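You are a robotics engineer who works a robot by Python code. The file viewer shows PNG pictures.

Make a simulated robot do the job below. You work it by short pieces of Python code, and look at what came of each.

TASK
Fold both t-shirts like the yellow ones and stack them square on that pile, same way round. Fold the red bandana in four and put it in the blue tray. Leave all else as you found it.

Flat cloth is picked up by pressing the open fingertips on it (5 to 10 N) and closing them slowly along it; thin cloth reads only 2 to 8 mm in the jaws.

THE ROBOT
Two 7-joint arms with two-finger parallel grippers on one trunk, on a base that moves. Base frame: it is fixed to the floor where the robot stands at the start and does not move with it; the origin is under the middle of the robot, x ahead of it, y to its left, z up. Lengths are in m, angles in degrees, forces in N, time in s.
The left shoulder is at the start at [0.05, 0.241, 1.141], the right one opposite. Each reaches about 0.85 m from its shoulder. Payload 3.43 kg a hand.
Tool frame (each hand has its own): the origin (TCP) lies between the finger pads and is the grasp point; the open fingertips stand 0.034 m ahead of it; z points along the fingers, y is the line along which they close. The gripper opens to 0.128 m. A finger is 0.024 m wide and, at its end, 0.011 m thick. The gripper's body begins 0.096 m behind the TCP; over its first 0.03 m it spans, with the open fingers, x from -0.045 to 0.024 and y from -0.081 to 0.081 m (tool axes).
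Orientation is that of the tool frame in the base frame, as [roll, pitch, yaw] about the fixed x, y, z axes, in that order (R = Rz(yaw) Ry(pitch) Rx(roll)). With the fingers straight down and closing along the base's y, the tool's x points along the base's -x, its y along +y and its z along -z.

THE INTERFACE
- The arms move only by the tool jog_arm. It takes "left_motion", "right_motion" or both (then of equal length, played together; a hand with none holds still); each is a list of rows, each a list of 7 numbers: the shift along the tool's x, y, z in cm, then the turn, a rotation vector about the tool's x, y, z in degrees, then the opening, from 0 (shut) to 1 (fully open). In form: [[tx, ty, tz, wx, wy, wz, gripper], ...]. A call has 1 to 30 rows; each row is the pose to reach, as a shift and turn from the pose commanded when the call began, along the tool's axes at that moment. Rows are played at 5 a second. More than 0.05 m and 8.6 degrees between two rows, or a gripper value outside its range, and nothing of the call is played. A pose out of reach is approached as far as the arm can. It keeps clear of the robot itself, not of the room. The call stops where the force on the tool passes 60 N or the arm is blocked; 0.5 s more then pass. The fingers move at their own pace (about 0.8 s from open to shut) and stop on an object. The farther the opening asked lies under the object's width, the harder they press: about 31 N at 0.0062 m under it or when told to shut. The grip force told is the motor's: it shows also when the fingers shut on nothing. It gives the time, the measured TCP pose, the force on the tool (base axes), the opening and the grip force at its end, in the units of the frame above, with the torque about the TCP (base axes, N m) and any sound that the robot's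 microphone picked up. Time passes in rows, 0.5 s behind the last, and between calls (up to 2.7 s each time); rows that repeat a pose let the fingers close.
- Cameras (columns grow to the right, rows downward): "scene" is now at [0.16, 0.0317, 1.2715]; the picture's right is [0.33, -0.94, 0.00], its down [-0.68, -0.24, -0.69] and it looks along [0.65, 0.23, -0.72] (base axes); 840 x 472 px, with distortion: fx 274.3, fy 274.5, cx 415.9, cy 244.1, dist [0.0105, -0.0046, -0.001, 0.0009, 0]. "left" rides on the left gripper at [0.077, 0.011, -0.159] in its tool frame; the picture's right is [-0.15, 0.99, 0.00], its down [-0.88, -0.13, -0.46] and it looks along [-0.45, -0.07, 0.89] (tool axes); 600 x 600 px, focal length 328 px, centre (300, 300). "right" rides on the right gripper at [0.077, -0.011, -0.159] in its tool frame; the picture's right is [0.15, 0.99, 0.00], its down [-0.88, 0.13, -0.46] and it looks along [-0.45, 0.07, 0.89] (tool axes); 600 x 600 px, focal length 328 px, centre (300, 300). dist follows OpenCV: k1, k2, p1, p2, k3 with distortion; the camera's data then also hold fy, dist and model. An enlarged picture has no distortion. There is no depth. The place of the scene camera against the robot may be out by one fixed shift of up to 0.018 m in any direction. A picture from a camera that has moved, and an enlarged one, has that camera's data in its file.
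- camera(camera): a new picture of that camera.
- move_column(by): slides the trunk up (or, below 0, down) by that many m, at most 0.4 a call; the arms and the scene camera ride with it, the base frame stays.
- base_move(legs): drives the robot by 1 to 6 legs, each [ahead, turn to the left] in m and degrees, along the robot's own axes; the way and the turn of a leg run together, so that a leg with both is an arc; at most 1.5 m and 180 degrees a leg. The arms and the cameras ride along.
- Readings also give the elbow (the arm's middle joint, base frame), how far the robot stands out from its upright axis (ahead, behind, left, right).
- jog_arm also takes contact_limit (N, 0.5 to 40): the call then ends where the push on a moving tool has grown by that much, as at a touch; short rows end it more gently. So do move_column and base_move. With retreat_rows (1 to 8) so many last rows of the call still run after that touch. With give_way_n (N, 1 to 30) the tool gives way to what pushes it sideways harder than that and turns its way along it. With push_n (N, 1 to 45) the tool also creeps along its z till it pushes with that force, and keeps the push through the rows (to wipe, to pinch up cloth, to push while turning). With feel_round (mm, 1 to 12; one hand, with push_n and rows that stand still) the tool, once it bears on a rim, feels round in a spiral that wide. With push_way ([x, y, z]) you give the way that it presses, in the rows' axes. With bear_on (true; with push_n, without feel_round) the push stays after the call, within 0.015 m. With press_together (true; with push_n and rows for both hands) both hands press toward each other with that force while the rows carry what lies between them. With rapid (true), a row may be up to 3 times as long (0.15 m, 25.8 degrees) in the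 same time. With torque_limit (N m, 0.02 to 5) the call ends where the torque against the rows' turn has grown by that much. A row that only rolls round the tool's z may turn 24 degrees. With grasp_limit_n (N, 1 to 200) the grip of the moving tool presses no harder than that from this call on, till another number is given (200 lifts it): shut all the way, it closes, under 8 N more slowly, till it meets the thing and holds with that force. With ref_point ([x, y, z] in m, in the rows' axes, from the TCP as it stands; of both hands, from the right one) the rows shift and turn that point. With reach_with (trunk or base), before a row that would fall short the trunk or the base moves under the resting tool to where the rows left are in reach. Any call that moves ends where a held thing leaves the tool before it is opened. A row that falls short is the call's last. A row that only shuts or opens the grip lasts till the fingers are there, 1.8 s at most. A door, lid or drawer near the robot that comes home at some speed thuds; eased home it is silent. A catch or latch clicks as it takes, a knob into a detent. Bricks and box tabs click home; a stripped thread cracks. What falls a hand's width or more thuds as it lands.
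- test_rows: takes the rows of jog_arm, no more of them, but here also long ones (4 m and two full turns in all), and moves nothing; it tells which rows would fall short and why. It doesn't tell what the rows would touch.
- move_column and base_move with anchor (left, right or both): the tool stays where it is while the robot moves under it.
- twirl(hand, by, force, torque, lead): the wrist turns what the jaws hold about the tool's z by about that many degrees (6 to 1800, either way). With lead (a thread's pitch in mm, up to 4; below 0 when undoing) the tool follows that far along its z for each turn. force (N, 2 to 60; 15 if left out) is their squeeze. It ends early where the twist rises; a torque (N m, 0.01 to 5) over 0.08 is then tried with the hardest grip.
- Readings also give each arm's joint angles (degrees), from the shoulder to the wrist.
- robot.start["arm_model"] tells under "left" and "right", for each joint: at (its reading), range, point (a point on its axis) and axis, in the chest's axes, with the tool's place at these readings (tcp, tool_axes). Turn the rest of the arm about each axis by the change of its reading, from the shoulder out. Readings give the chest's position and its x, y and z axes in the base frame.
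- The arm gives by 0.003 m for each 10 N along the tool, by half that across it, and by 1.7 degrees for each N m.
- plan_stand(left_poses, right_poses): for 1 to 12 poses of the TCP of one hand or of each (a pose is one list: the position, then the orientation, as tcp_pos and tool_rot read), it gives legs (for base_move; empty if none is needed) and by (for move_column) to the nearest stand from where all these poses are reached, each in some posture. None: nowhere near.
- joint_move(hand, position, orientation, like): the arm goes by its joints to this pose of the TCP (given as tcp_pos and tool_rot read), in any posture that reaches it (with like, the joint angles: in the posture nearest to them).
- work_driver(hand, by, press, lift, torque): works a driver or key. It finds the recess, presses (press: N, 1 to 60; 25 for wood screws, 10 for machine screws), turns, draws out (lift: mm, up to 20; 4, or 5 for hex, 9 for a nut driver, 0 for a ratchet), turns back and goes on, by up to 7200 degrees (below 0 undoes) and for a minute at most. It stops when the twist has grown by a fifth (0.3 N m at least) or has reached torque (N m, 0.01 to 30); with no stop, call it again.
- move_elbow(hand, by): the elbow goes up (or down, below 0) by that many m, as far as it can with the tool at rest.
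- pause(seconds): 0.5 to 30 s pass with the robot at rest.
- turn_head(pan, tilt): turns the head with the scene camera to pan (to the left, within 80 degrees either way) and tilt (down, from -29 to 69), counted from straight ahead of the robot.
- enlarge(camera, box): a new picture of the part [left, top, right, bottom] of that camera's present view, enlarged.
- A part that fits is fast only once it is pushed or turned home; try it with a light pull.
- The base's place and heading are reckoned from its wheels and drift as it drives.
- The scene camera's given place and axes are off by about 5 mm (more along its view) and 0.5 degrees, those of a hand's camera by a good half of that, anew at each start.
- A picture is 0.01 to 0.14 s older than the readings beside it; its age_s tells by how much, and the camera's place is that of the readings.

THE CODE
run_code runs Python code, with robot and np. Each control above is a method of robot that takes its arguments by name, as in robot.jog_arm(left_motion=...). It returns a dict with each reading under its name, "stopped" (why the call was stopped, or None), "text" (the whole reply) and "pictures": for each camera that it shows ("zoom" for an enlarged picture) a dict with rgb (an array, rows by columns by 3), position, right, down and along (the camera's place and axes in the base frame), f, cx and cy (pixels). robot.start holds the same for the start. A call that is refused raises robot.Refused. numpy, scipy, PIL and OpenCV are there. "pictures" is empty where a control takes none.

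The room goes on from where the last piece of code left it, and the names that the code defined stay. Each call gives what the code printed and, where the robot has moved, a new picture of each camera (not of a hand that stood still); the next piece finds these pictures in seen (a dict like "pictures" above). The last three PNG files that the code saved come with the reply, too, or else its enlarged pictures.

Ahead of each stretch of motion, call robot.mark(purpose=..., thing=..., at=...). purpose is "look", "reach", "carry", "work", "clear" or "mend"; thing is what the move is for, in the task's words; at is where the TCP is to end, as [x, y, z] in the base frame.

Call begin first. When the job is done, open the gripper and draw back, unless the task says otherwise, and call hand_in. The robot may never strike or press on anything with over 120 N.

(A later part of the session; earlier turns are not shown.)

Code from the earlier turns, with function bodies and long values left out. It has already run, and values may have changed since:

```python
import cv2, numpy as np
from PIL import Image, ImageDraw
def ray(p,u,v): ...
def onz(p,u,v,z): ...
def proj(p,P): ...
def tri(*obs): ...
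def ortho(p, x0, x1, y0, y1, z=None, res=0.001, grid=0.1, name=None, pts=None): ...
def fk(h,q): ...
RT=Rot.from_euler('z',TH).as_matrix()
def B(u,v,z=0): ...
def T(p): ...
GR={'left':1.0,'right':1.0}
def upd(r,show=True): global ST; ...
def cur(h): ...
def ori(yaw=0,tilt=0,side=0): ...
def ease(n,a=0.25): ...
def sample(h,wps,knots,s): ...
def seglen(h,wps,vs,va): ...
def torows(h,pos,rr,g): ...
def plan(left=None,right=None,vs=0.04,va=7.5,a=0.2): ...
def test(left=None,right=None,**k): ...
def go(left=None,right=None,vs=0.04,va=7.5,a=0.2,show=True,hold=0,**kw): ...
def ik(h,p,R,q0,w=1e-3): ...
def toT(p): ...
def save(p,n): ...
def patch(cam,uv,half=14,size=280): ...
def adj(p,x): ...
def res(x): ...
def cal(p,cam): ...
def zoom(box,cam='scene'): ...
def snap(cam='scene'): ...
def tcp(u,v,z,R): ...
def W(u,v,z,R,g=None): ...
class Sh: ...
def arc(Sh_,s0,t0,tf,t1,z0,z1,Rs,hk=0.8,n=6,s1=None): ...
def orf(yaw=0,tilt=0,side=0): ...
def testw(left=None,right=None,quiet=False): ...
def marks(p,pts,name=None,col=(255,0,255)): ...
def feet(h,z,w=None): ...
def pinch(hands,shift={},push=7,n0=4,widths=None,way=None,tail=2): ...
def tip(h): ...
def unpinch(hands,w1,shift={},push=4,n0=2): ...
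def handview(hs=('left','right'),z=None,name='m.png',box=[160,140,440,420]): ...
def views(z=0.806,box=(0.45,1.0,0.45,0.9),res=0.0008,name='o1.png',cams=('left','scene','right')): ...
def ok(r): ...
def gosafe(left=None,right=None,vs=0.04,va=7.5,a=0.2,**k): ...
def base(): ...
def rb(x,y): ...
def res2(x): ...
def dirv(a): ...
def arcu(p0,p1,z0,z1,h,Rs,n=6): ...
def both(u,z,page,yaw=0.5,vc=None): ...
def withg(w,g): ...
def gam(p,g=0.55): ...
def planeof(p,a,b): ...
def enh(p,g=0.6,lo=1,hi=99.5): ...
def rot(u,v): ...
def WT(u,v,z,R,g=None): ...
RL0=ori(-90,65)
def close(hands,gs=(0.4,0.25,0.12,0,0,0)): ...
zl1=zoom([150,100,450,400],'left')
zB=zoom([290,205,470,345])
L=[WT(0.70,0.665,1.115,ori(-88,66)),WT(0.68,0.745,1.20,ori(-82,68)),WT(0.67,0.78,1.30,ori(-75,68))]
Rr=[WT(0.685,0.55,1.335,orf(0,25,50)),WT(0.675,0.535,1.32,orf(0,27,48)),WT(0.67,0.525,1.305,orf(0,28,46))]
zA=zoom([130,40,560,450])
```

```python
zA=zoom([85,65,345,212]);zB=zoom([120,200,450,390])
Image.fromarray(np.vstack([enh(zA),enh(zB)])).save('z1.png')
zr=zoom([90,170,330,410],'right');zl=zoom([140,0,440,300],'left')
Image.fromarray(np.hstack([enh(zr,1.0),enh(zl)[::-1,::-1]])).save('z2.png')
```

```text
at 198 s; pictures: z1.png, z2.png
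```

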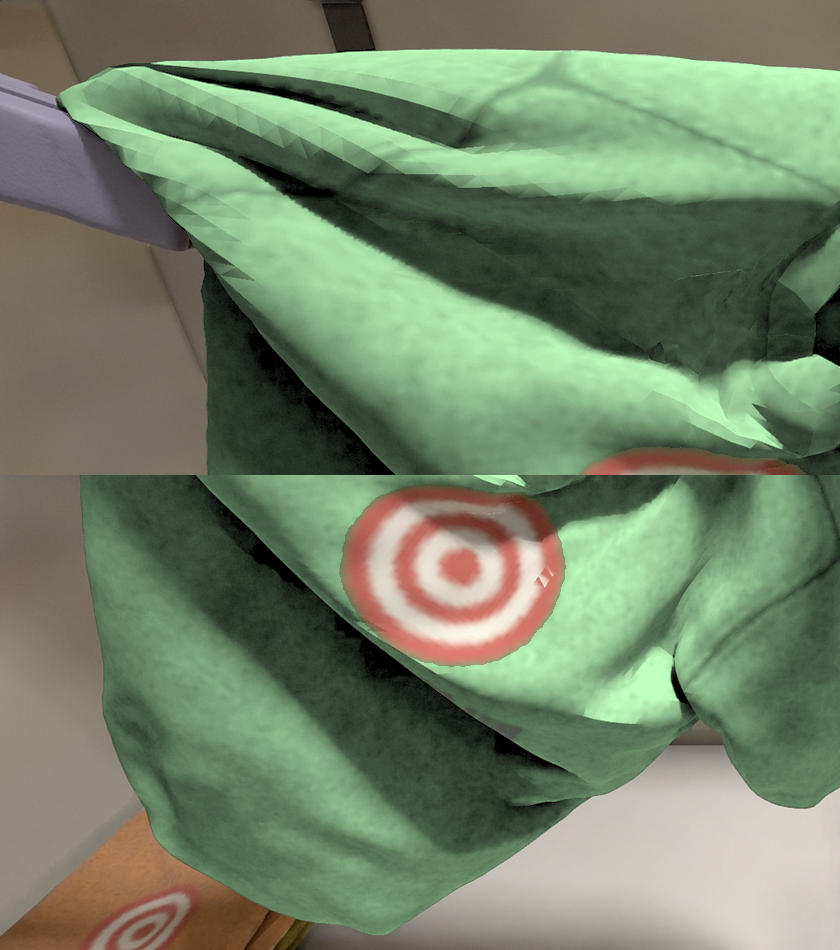

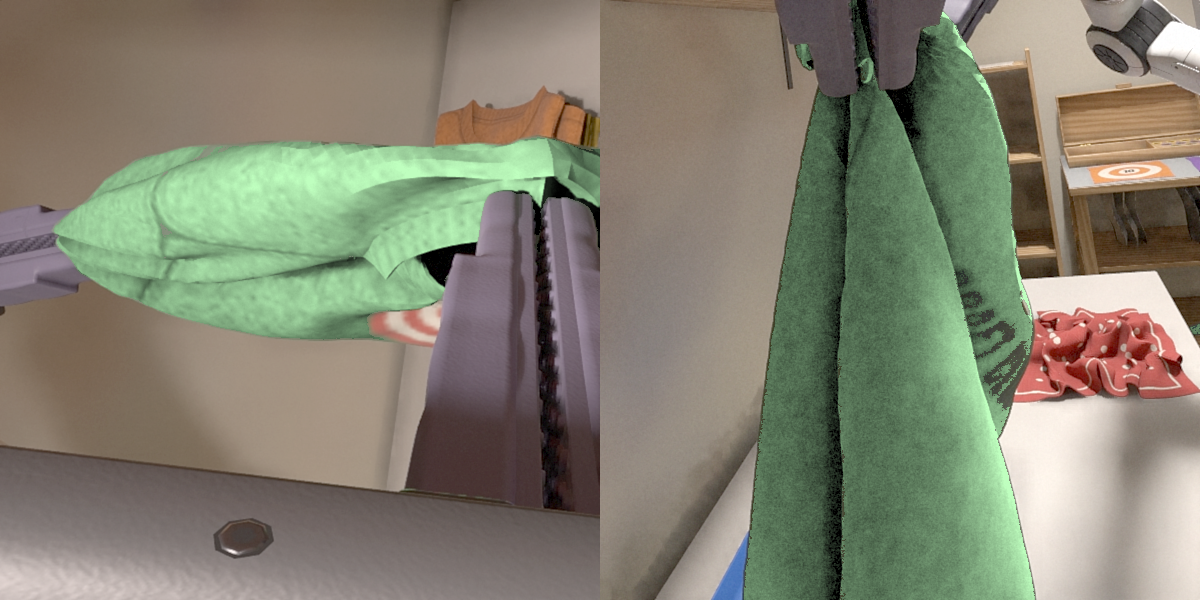

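```python
def hull(h,p,R):
    "rough outer points of hand, camera and wrist"
    pts=[[x,y,z] for x in (-0.045,0.03) for y in (-0.081,0.081) for z in (-0.096,-0.15)]+[[0.105,y,z] for y in (-0.035,0.035) for z in (-0.14,-0.19)]+[[x,y,z] for x in(-0.012,0.012) for y in (-0.03,0.03) for z in (0.034,)]
    pts+=[[0.065*np.cos(a),0.065*np.sin(a),z] for a in np.arange(0,6.28,0.785) for z in (-0.19,-0.29)]
    return p+np.array(pts)@R.T
def room(left=None,right=None,**k):
    out=plan(left,right,**k)
    for h,(P,Rs,_) in out.items():
        H=np.concatenate([hull(h,p,R) for p,R in zip(P,Rs)])
        sh=np.max(np.minimum(H[:,0]-0.79,H[:,2]-1.40))
        on=(H[:,0]>0.66)&(H[:,0]<0.9)&(H[:,1]>0.9)
        print(h,'shelf gap %.3f'%-sh,'max v %.3f'%H[:,1].max(),'max u %.3f'%H[:,0].max(),'min z %.3f'%H[:,2].min(),'min z over pile',H[on,2].min().round(3) if on.any() else None)
L1=[WT(0.70,0.81,1.20,ori(-60,68)),WT(0.82,0.825,1.15,ori(-45,68)),WT(0.95,0.825,1.145,ori(-35,68))]
R1=[WT(0.70,0.585,1.295,orf(10,70,15)),WT(0.82,0.615,1.29,orf(18,92,0)),WT(0.95,0.615,1.29,orf(20,98,0))]
L2=[WT(0.91,0.825,1.10,ori(-38,62)),WT(0.81,0.825,0.985,ori(-45,50)),WT(0.71,0.825,0.87,ori(-55,40)),WT(0.66,0.825,0.825,ori(-60,33))]
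R2=[WT(0.90,0.615,1.245,orf(20,92,0)),WT(0.755,0.615,1.12,orf(15,62,10)),WT(0.60,0.615,0.96,orf(5,28,22)),WT(0.515,0.615,0.83,orf(0,5,28))]
room(L1+L2,R1+R2);test(L1+L2,R1+R2);
```

```text
left shelf gap 0.070 max v 1.108 max u 0.970 min z 0.818 min z over pile 0.918
right shelf gap 0.028 max v 0.654 max u 0.961 min z 0.815 min z over pile None
36 rows: right hand would fall short: row 14, 15 (row 14: joint 5 at its end (1 is at the shoulder); short by 0.02 m and 1.0 degrees; another posture of the arm reaches the last pose; with reach_with the robot looks for a place from which the rows are in reach)
at 198 s; pictures: scene
```

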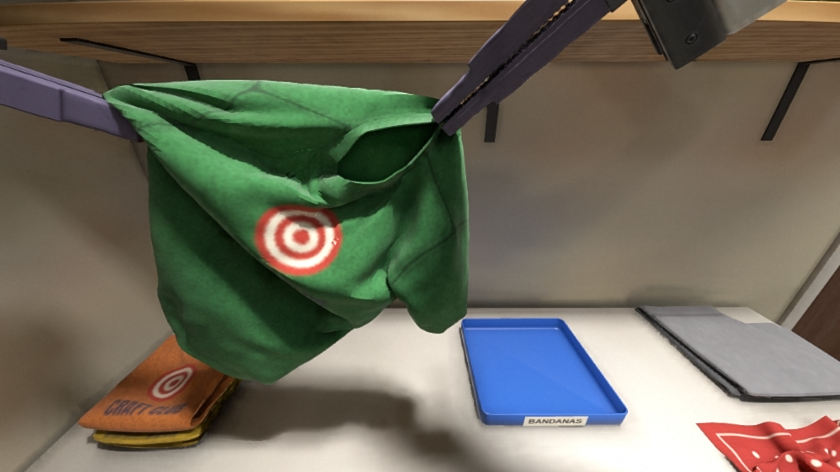

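```python
for yw,tl_,uu in [(20,85,0.94),(35,85,0.94),(50,85,0.94),(60,88,0.94),(10,85,0.94)]:
    R1=[WT(0.70,0.585,1.295,orf(yw*0.6,68,15)),WT(0.82,0.615,1.285,orf(yw,tl_-3,0)),WT(uu,0.615,1.278,orf(yw,tl_,0))]
    R2=[WT(0.895,0.615,1.235,orf(yw,tl_-6,0)),WT(0.755,0.615,1.11,orf(yw*0.7,55,10)),WT(0.60,0.615,0.955,orf(5,28,22)),WT(0.515,0.615,0.83,orf(0,5,28))]
    print(yw,tl_);room(None,R1+R2);test(L1+L2,R1+R2);
```

```text
20 85
right shelf gap 0.000 max v 0.654 max u 0.950 min z 0.815 min z over pile None
35 rows: every row is in reach
35 85
right shelf gap -0.005 max v 0.646 max u 0.957 min z 0.815 min z over pile None
35 rows: every row is in reach
50 85
right shelf gap -0.009 max v 0.646 max u 0.964 min z 0.815 min z over pile None
36 rows: every row is in reach
60 88
right shelf gap -0.000 max v 0.645 max u 0.965 min z 0.815 min z over pile None
38 rows: every row is in reach
10 85
right shelf gap 0.005 max v 0.673 max u 0.946 min z 0.815 min z over pile None
36 rows: every row is in reach
at 198 s; pictures: scene
```

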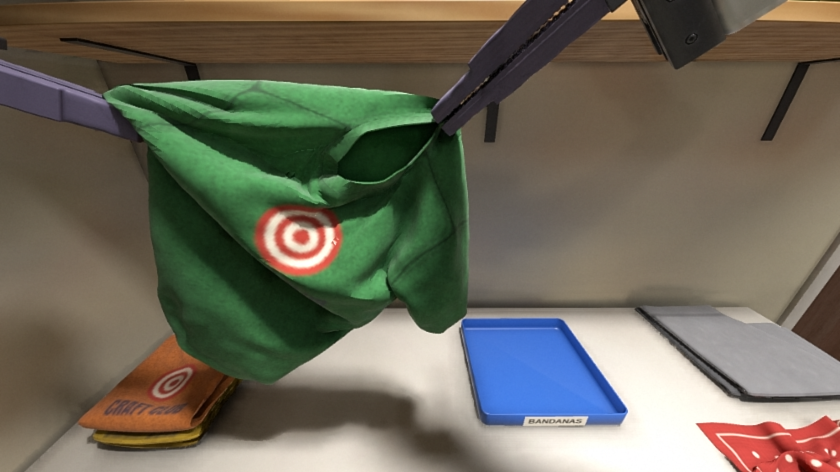

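```python
L1=[WT(0.70,0.812,1.19,ori(-60,68)),WT(0.76,0.825,1.135,ori(-50,68))]
R1=[WT(0.70,0.585,1.29,orf(8,66,16)),WT(0.76,0.615,1.275,orf(15,84,0))]
room(L1,R1)
robot.mark(purpose='work', thing='green t-shirt', at=list(map(float,RT@R1[-1][0])))
gosafe(L1,R1,vs=0.03)
zA=zoom([150,70,520,460]);Image.fromarray(gam(zA,0.65)).save('z1.png')
```

```text
left shelf gap 0.070 max v 1.110 max u 0.786 min z 1.103 min z over pile 1.156
right shelf gap 0.092 max v 0.661 max u 0.769 min z 1.234 min z over pile None
t 200.4 stopped: None
  left T [0.7395 0.8494 1.1476] rot [-179.8, 68.1, 137.5] F [1.0, 2.3, -0.2] w 0.0053 gf 2.9 elbT [0.3283 1.1069 1.142 ] q [75.0, 85.0, -56.7, 106.9, 129.5, -48.2, -36.3]
  right T [0.7277 0.6055 1.2785] rot [178.1, -84.0, 24.2] F [0.5, 3.2, -1.0] w 0.0023 gf 31.1 elbT [0.5071 0.2477 1.343 ] q [131.7, 16.7, -95.1, 116.5, -136.5, 78.5, 98.9]
  >> ["left joints allow a turn about the tool's z of: [130.0, -210.0]", "right joints allow a turn about the tool's z of: [110.0, -300.0]"]
at 200 s; pictures: scene, right, left, z1.png
```

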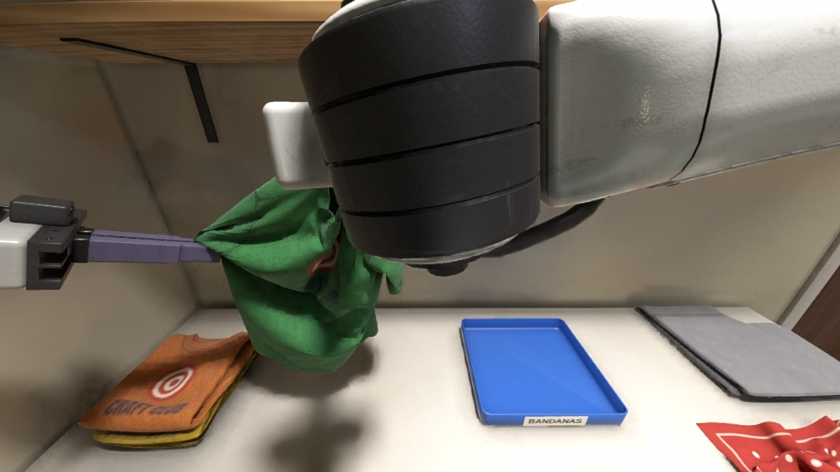

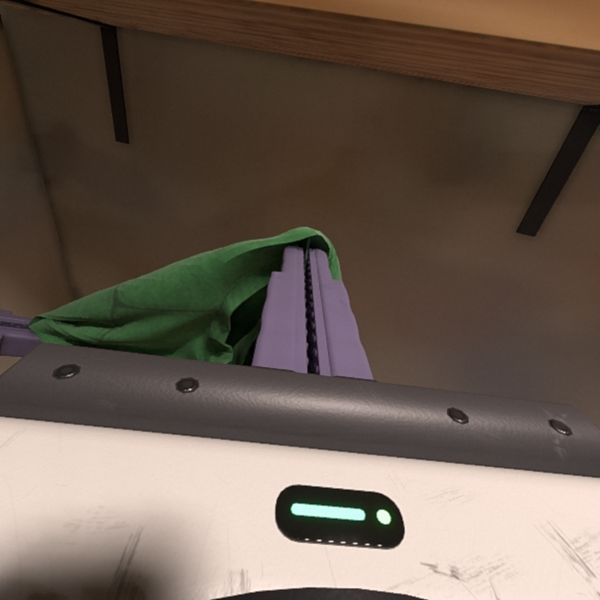

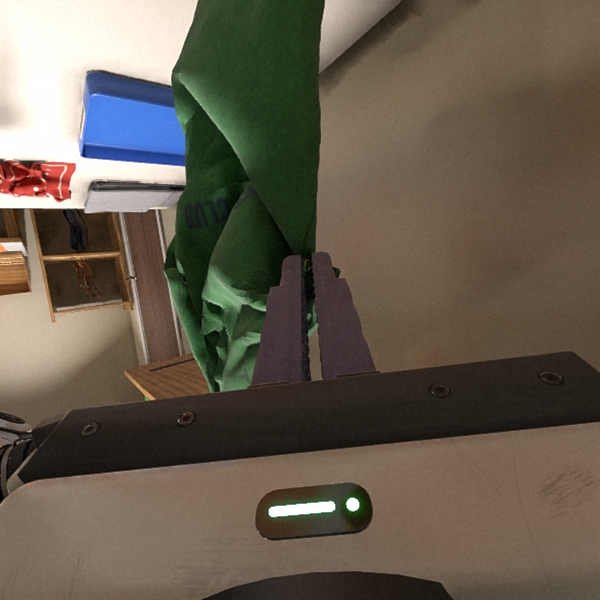

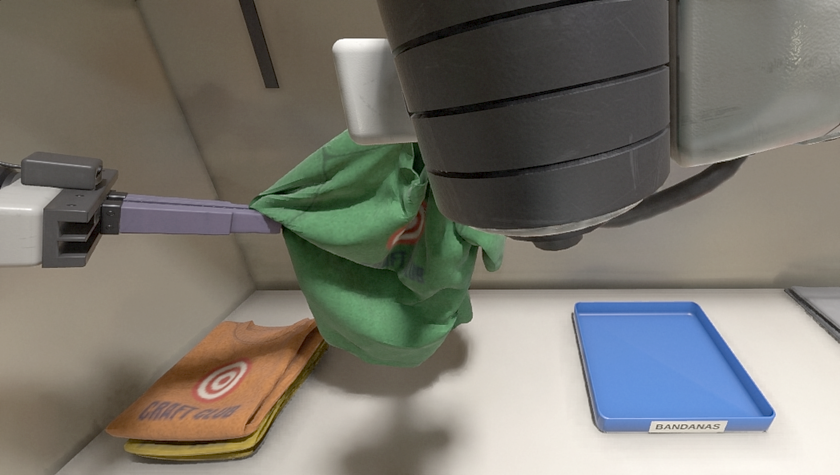

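```python
import inspect
print(tip('left'),tip('right'),GR)
p=snap('scene'); save(p['rgb'],'scene.png') if False else None
from PIL import Image
Image.fromarray(p['rgb']).resize((1680,944),Image.LANCZOS).save('scene.png')
```

```text
[0.7597 0.8252 1.1238] [0.7604 0.6142 1.263 ] {'left': 0.0, 'right': 0.0}
at 203 s; pictures: scene.png
```

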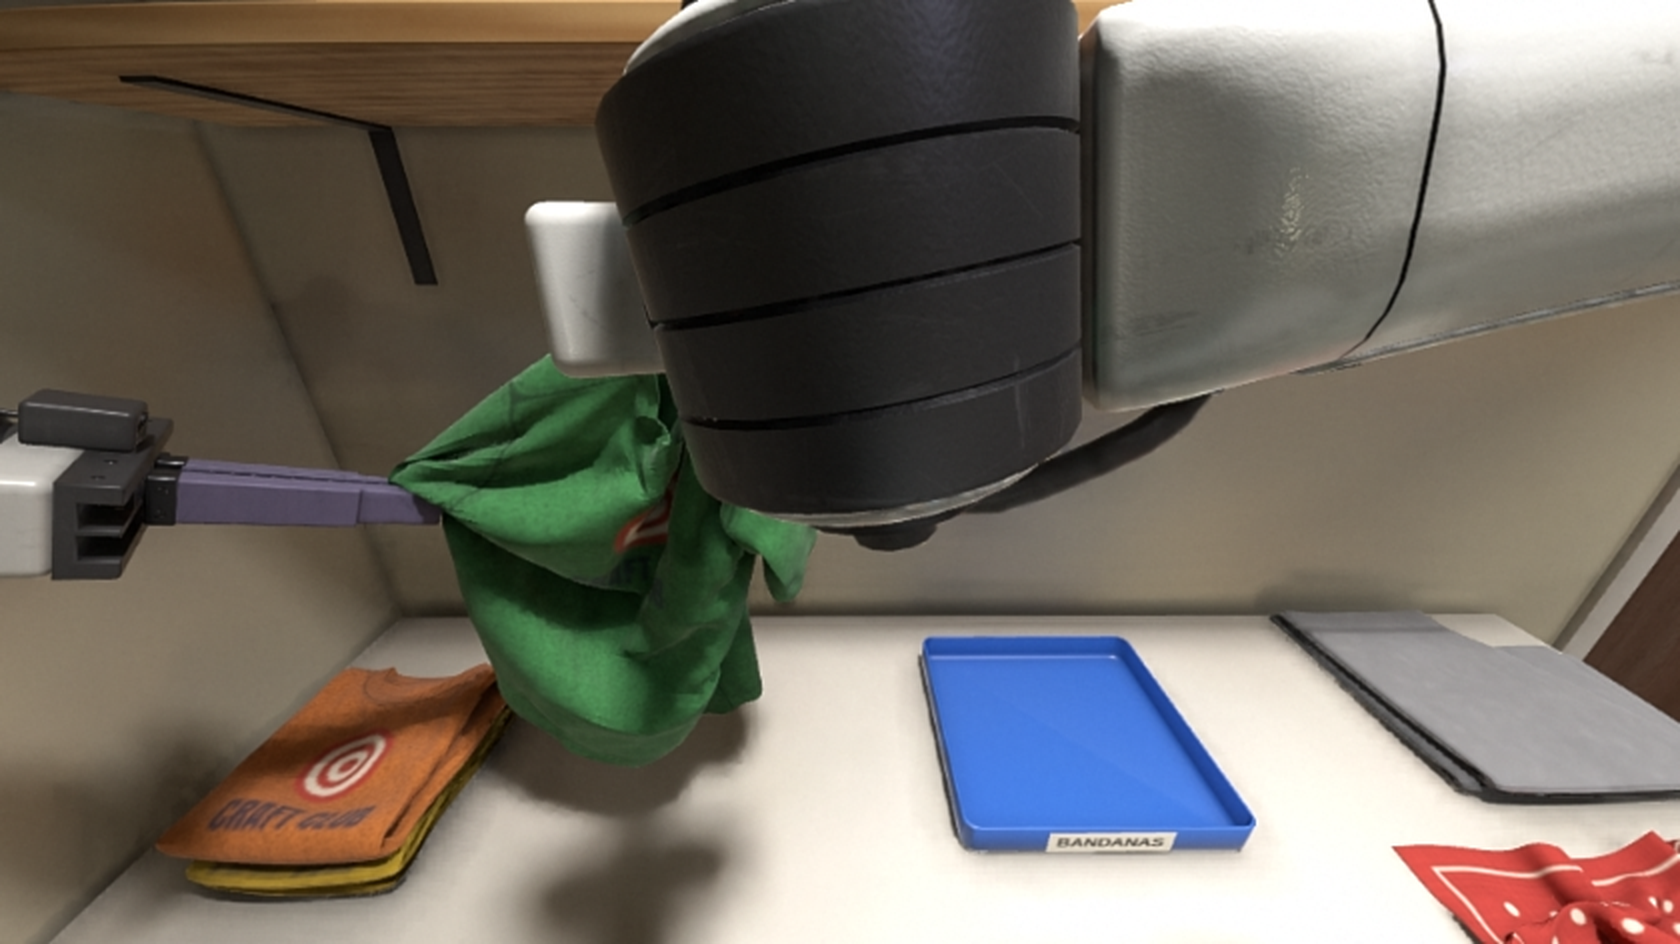

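```python
L=[WT(0.86,0.825,1.125,ori(-42,68)),WT(0.92,0.825,1.11,ori(-35,68)),WT(0.91,0.825,1.08,ori(-38,62)),WT(0.81,0.825,0.975,ori(-45,50)),WT(0.71,0.825,0.87,ori(-55,40)),WT(0.66,0.825,0.825,ori(-60,33))]
R=[WT(0.86,0.615,1.262,orf(15,85)),WT(0.92,0.615,1.25,orf(15,86)),WT(0.895,0.615,1.215,orf(15,80)),WT(0.755,0.615,1.10,orf(10,55,10)),WT(0.60,0.615,0.955,orf(5,28,22)),WT(0.515,0.615,0.83,orf(0,5,28))]
room(L,R)
for a,b in zip(L,R):
    ta=a[0]+0.034*a[1][:,2];tb=b[0]+0.034*b[1][:,2];print(np.linalg.norm(ta-tb).round(3))
print(np.linalg.norm(tip('left')-tip('right')))
test(L,R)
```

```text
left shelf gap 0.107 max v 1.096 max u 0.940 min z 0.818 min z over pile 0.918
right shelf gap 0.035 max v 0.664 max u 0.926 min z 0.815 min z over pile None
0.251
0.252
0.25
0.25
0.252
0.255
0.2528198524312789
21 rows: every row is in reach
at 204 s; pictures: scene
```

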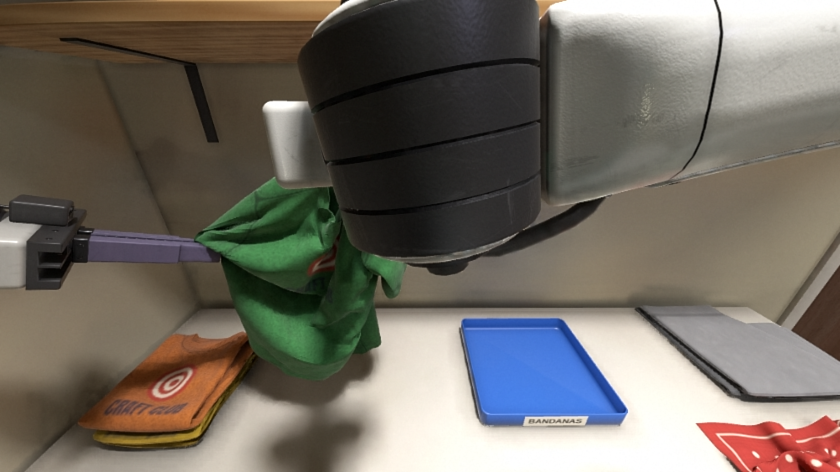

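```python
robot.mark(purpose="carry",thing="green t-shirt",at=list(map(float,RT@np.array([0.515,0.615,0.83]))))
r=gosafe(L,R,vs=0.035)
upd(robot.turn_head(pan=0,tilt=50),False)
p=snap('scene');Image.fromarray(p['rgb']).resize((1680,944),Image.LANCZOS).save('scene.png')
ortho(p,0.4,1.05,0.3,1.1,z=0.805,res=0.0008,grid=0.05,name='o1.png')
```

```text
t 208.9 stopped: None
  left T [0.6503 0.8419 0.8539] rot [-179.9, 33.1, 127.7] F [2.1, 2.2, 0.1] w 0.0053 gf 3.4 elbT [0.3361 1.1049 1.122 ] q [63.6, 83.0, -79.8, 117.1, 97.7, -48.0, -33.2]
  right T [0.5126 0.6001 0.8596] rot [-151.7, -4.8, 5.1] F [0.2, 2.2, -1.1] w 0.0023 gf 30.7 elbT [0.5692 0.2054 1.129 ] q [88.1, 24.6, -106.1, 132.6, -120.2, 54.9, 117.4]
  >> ["left joints allow a turn about the tool's z of: [140.0, -200.0]", "right joints allow a turn about the tool's z of: [110.0, -360.0]"]
at 210 s; pictures: scene, right, left, scene.png, o1.png
```

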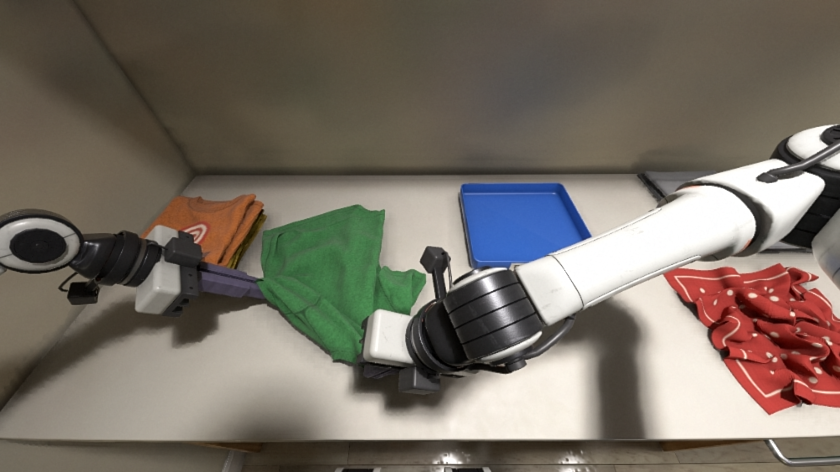

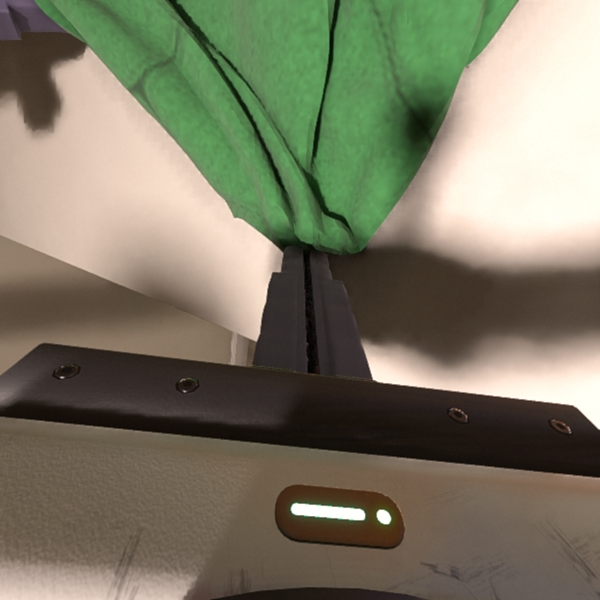

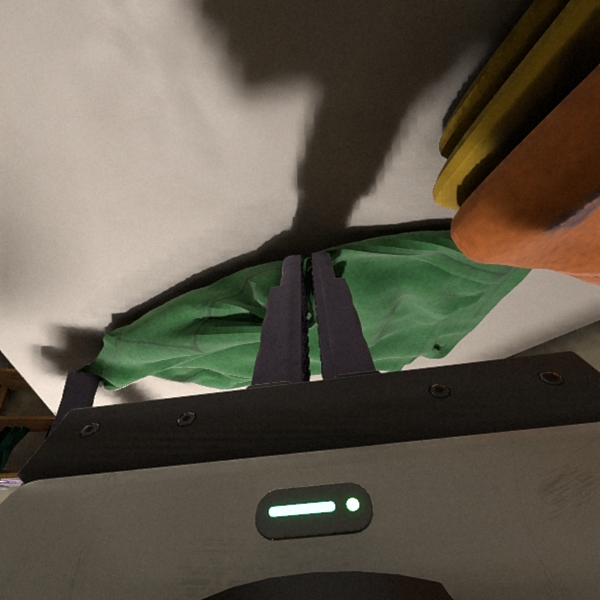

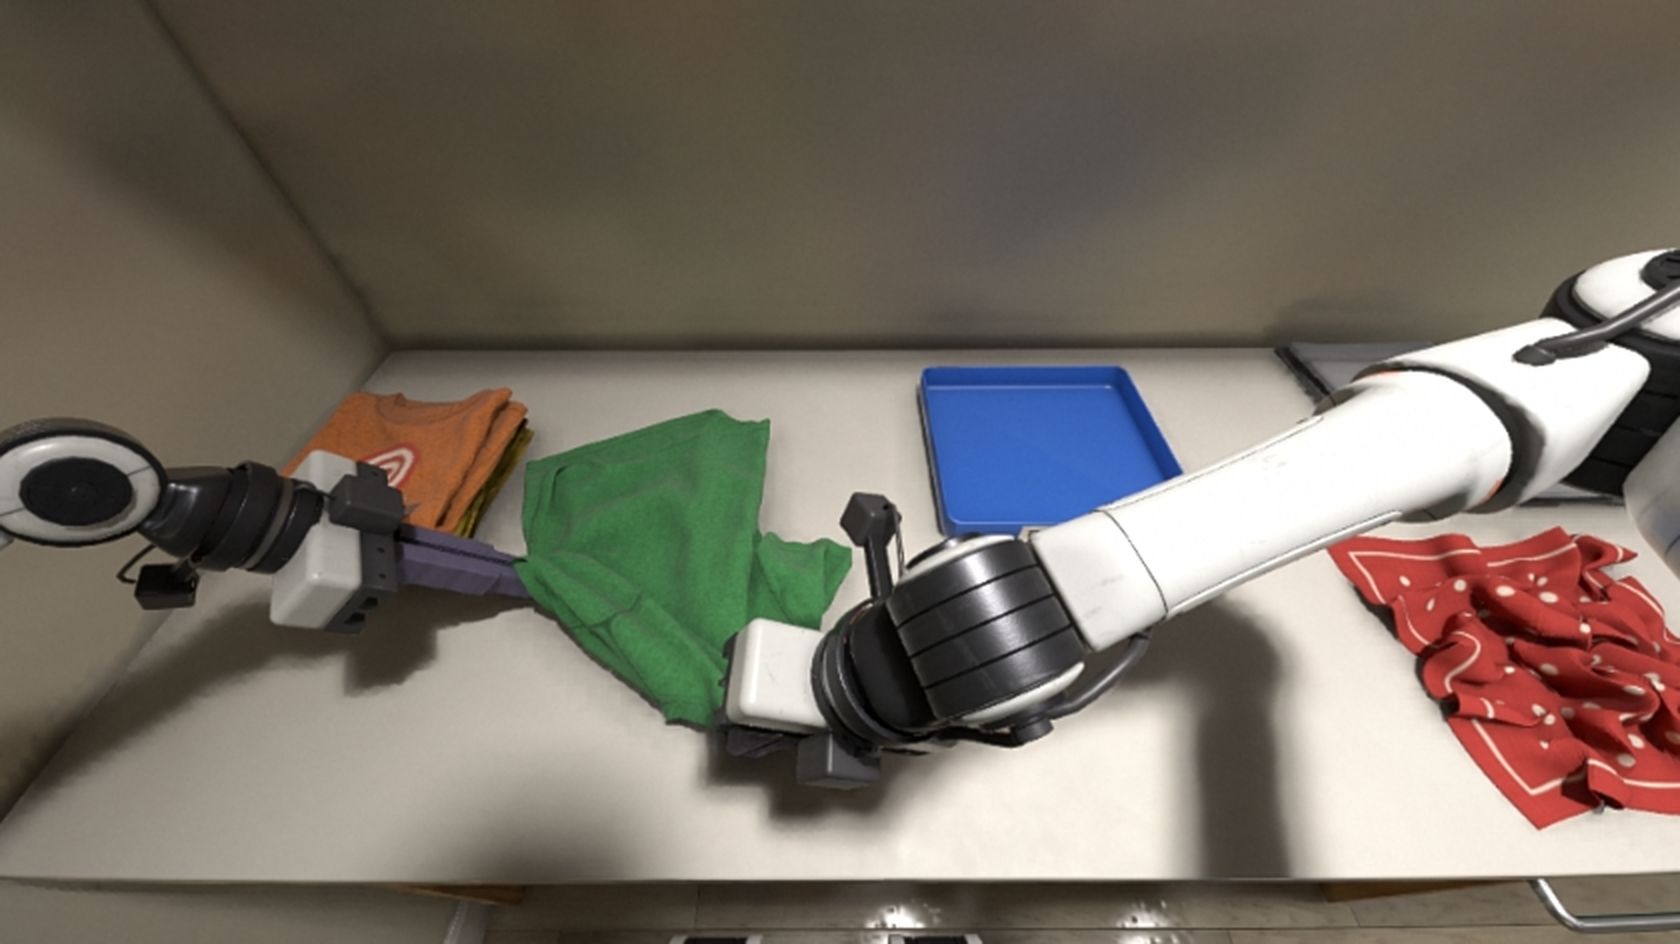

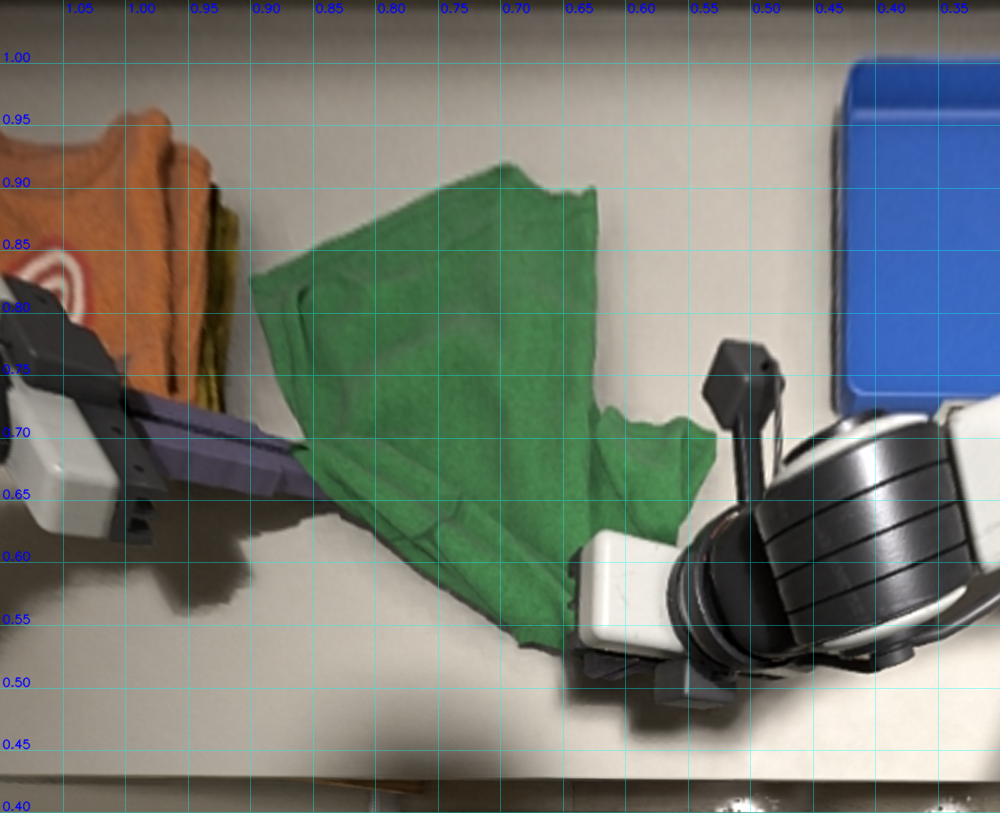

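```python
z=zoom([240,180,440,380],'scene');save(z,'z1.png')
z=zoom([60,170,560,420],'left');save(z,'z2.png')
z=zoom([60,0,520,280],'right');save(z,'z3.png')
```

```text
at 210 s; pictures: z1.png, z2.png, z3.png
```

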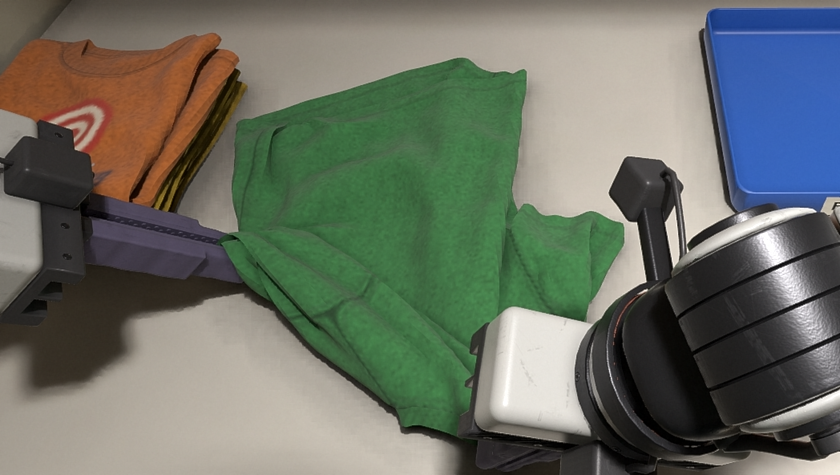

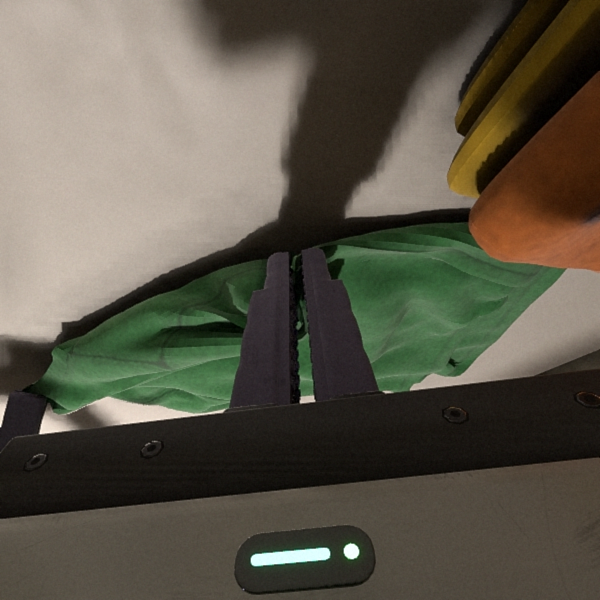

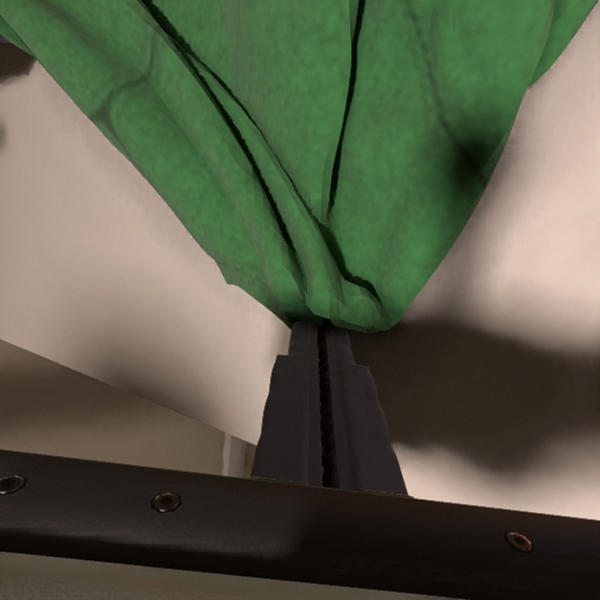

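```python
robot.mark(purpose="clear",thing="green t-shirt",at=list(map(float,RT@np.array([0.62,0.88,0.93]))))
L=[WT(0.655,0.828,0.816,ori(-60,33),0.1),WT(0.652,0.832,0.815,ori(-60,33),0.45),WT(0.64,0.85,0.845,ori(-55,30),0.45),WT(0.60,0.87,0.92,ori(-45,22),0.35)]
R=[WT(0.508,0.612,0.815,orf(0,5,28),0.05),WT(0.505,0.612,0.814,orf(0,5,28),0.35),WT(0.495,0.595,0.85,orf(5,6,22),0.35),WT(0.55,0.47,0.92,orf(25,15,10),0.35)]
room(L,R)
r=gosafe(L,R,vs=0.03)
z=zoom([230,180,450,400],'scene');save(z,'z1.png')
views(0.805,(0.45,0.98,0.45,0.97),0.0008)
```

```text
left shelf gap 0.204 max v 1.043 max u 0.709 min z 0.810 min z over pile 0.909
right shelf gap 0.233 max v 0.639 max u 0.630 min z 0.800 min z over pile None
t 212.2 stopped: None
  left T [0.5915 0.8784 0.9523] rot [179.7, 21.6, 142.3] F [1.4, 1.2, 0.0] w 0.0458 gf 0.1 elbT [0.2834 1.1107 1.149 ] q [74.4, 93.7, -68.1, 131.9, 97.1, -72.5, -6.5]
  right T [0.5443 0.4613 0.952 ] rot [-169.5, -14.4, 29.5] F [0.3, 1.3, -0.5] w 0.0452 gf 0.1 elbT [0.4922 0.1015 1.212 ] q [109.4, 47.6, -100.6, 140.6, -88.8, 67.7, 70.1]
  >> ["left joints allow a turn about the tool's z of: [160.0, -170.0]", "right joints allow a turn about the tool's z of: [100.0, -240.0]"]
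at 212 s; pictures: scene, right, left, z1.png, o1.png
```

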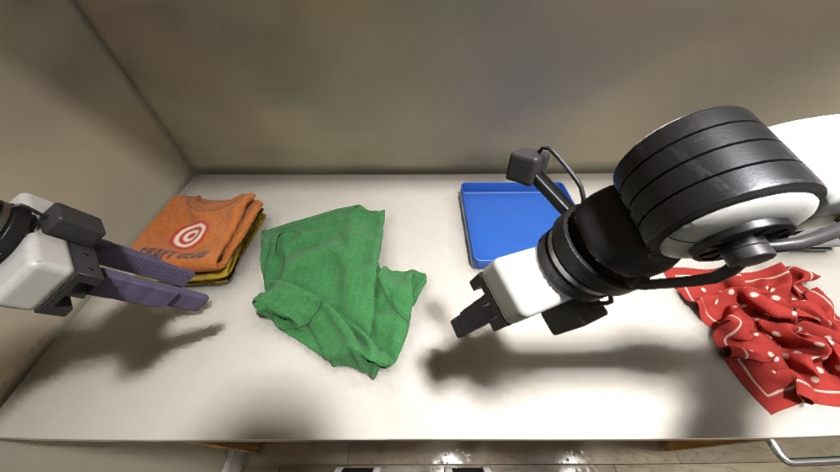

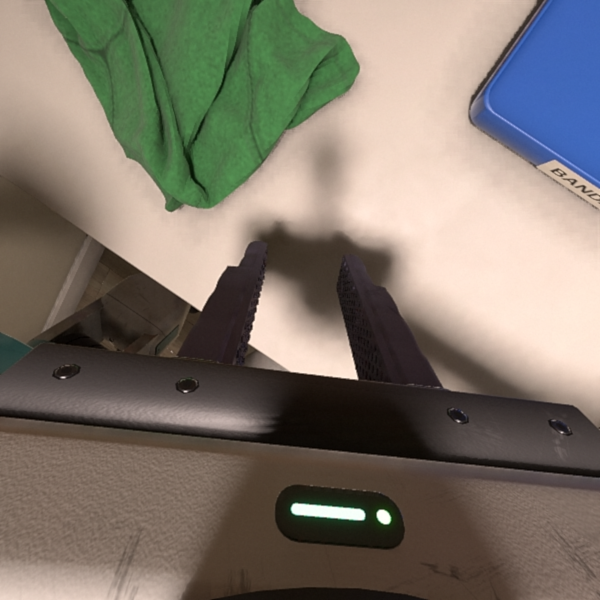

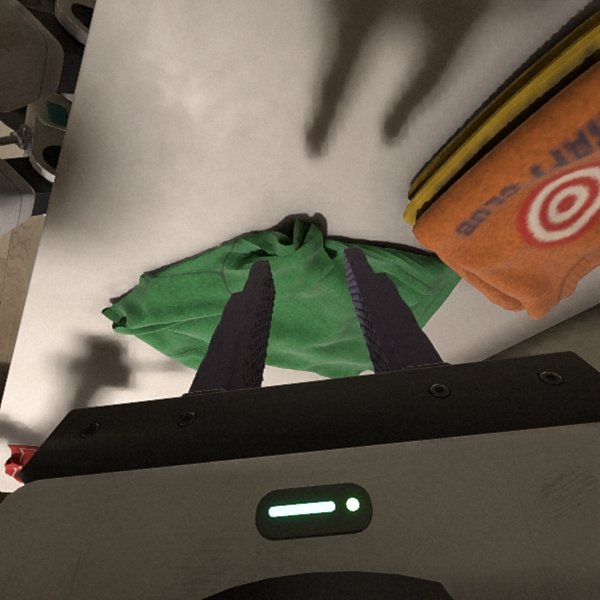

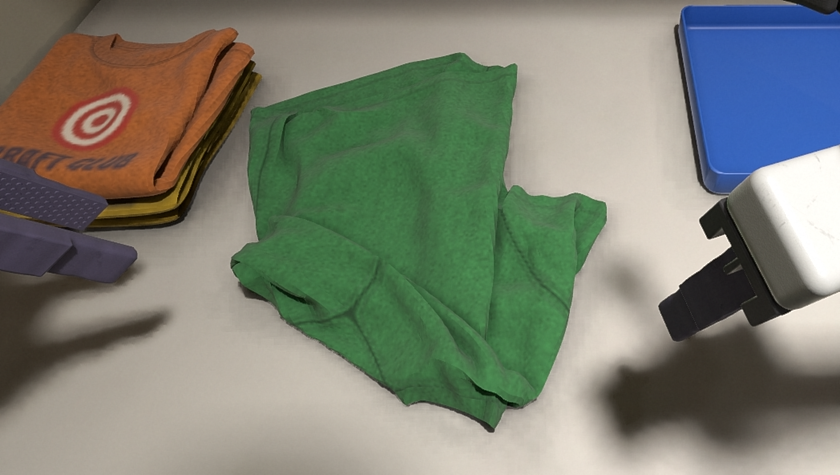

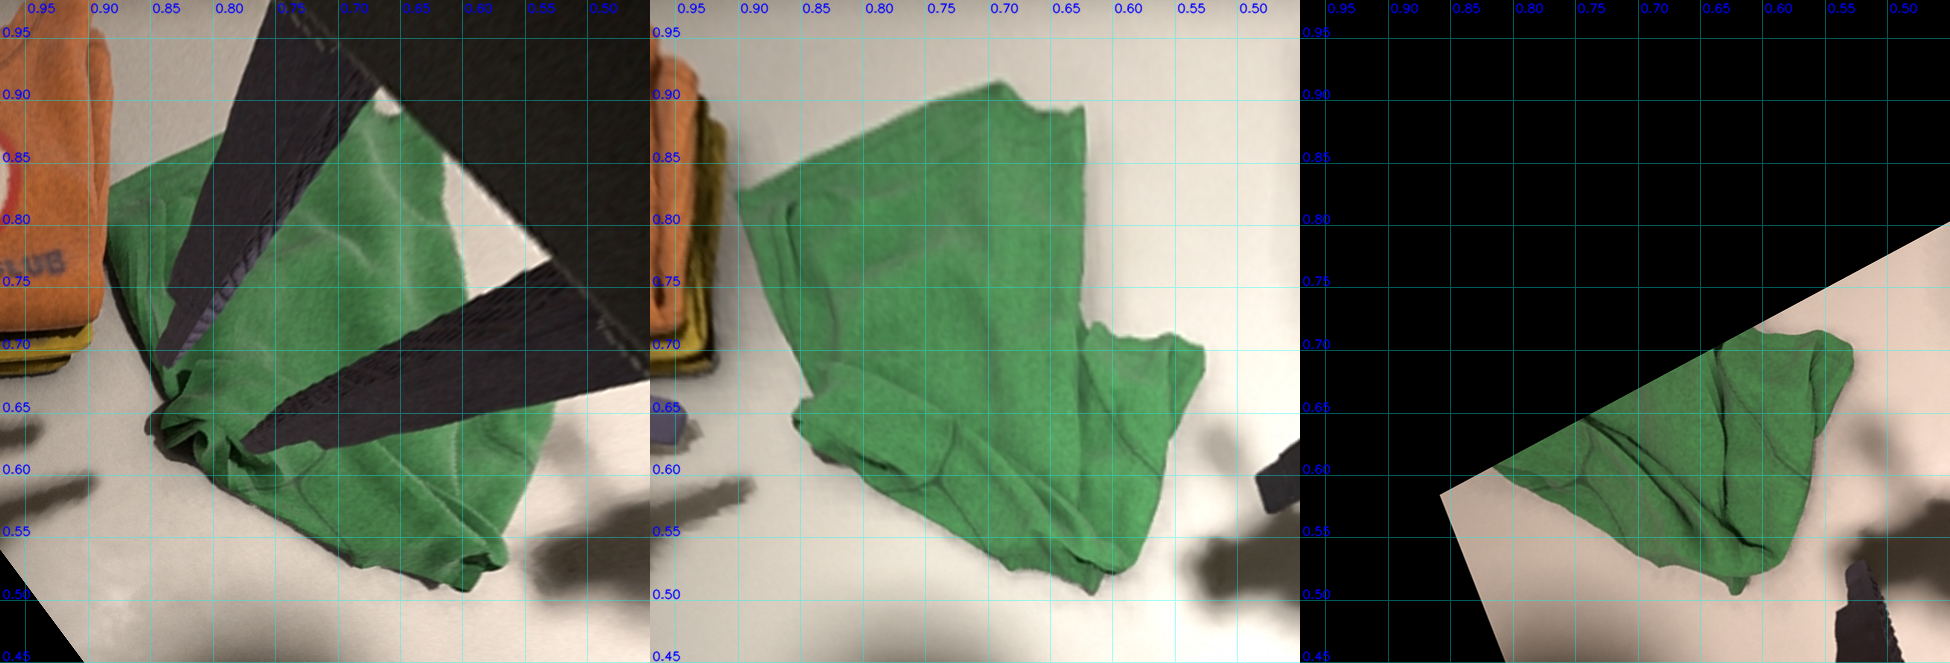

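```python
z1=zoom([245,265,365,385],'scene');z2=zoom([335,255,455,385],'scene')
Image.fromarray(np.hstack([ortho(z1,0.49,0.73,0.66,0.90,z=0.812,res=0.0003,grid=0.02),ortho(z2,0.49,0.73,0.50,0.74,z=0.806,res=0.0003,grid=0.02)])).save('o1.png')
z3=zoom([200,180,380,360],'left');Image.fromarray(gam(z3['rgb']) if False else z3['rgb']).save('z3.png')
z4=zoom([150,0,390,240],'right');save(z4,'z4.png')
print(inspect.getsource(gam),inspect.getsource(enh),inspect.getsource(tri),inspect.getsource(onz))
```

```text
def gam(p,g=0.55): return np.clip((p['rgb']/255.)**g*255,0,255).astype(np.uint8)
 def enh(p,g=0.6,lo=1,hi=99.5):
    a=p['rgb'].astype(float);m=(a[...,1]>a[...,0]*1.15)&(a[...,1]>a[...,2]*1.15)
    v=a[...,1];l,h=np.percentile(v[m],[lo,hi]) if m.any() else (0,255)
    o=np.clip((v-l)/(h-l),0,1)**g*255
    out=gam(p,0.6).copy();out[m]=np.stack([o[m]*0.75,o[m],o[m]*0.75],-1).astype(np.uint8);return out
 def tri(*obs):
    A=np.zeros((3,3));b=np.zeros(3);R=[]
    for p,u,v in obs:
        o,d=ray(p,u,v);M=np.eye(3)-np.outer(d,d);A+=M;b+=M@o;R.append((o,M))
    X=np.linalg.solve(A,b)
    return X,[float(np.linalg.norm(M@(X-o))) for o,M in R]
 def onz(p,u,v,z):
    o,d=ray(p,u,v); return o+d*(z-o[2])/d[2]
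at 212 s; pictures: o1.png, z3.png, z4.png
```

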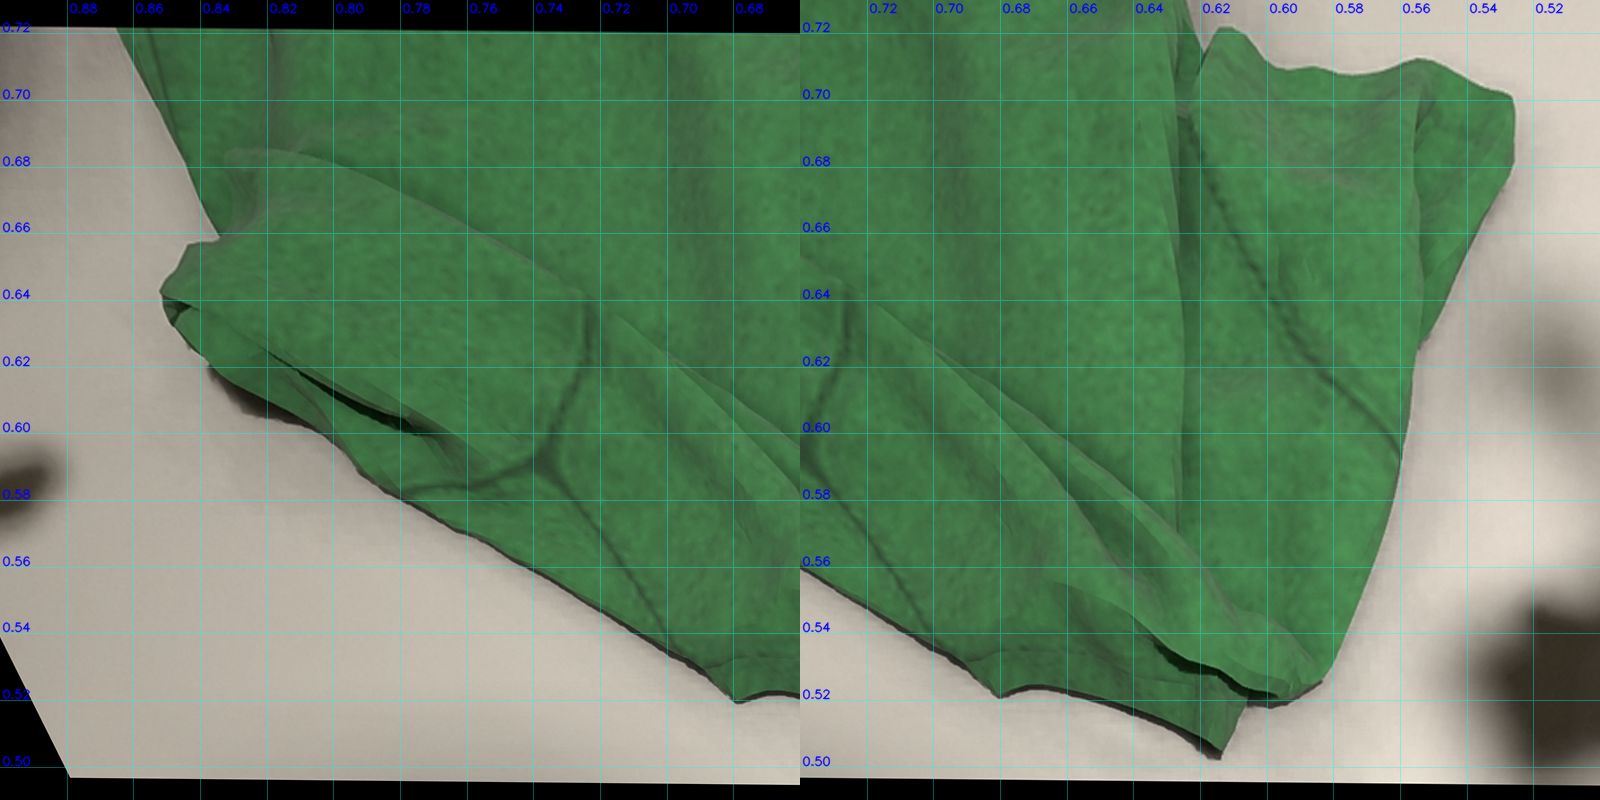

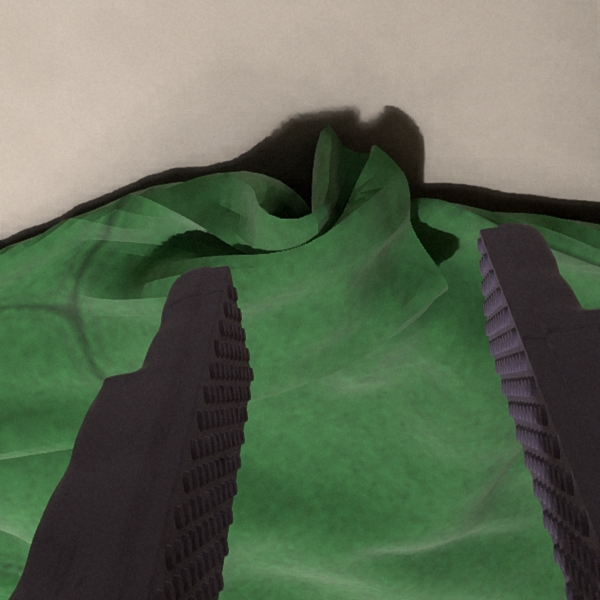

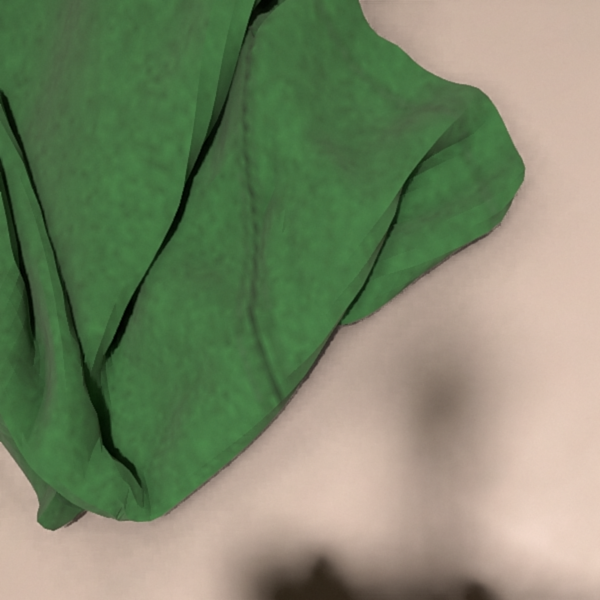

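```python
zs=zoom([245,270,305,330],'scene');zl=zoom([260,195,360,295],'left')
a=enh(zs);b=enh(zl);print(a.shape,b.shape)
a=cv2.resize(a,None,fx=1,fy=1)
H=max(a.shape[0],b.shape[0])
pad=lambda x:np.pad(x,((0,H-x.shape[0]),(0,0),(0,0)))
Image.fromarray(np.hstack([pad(a),pad(b)])).save('z1.png')
```

```text
(475, 840, 3) (600, 600, 3)
at 212 s; pictures: z1.png
```

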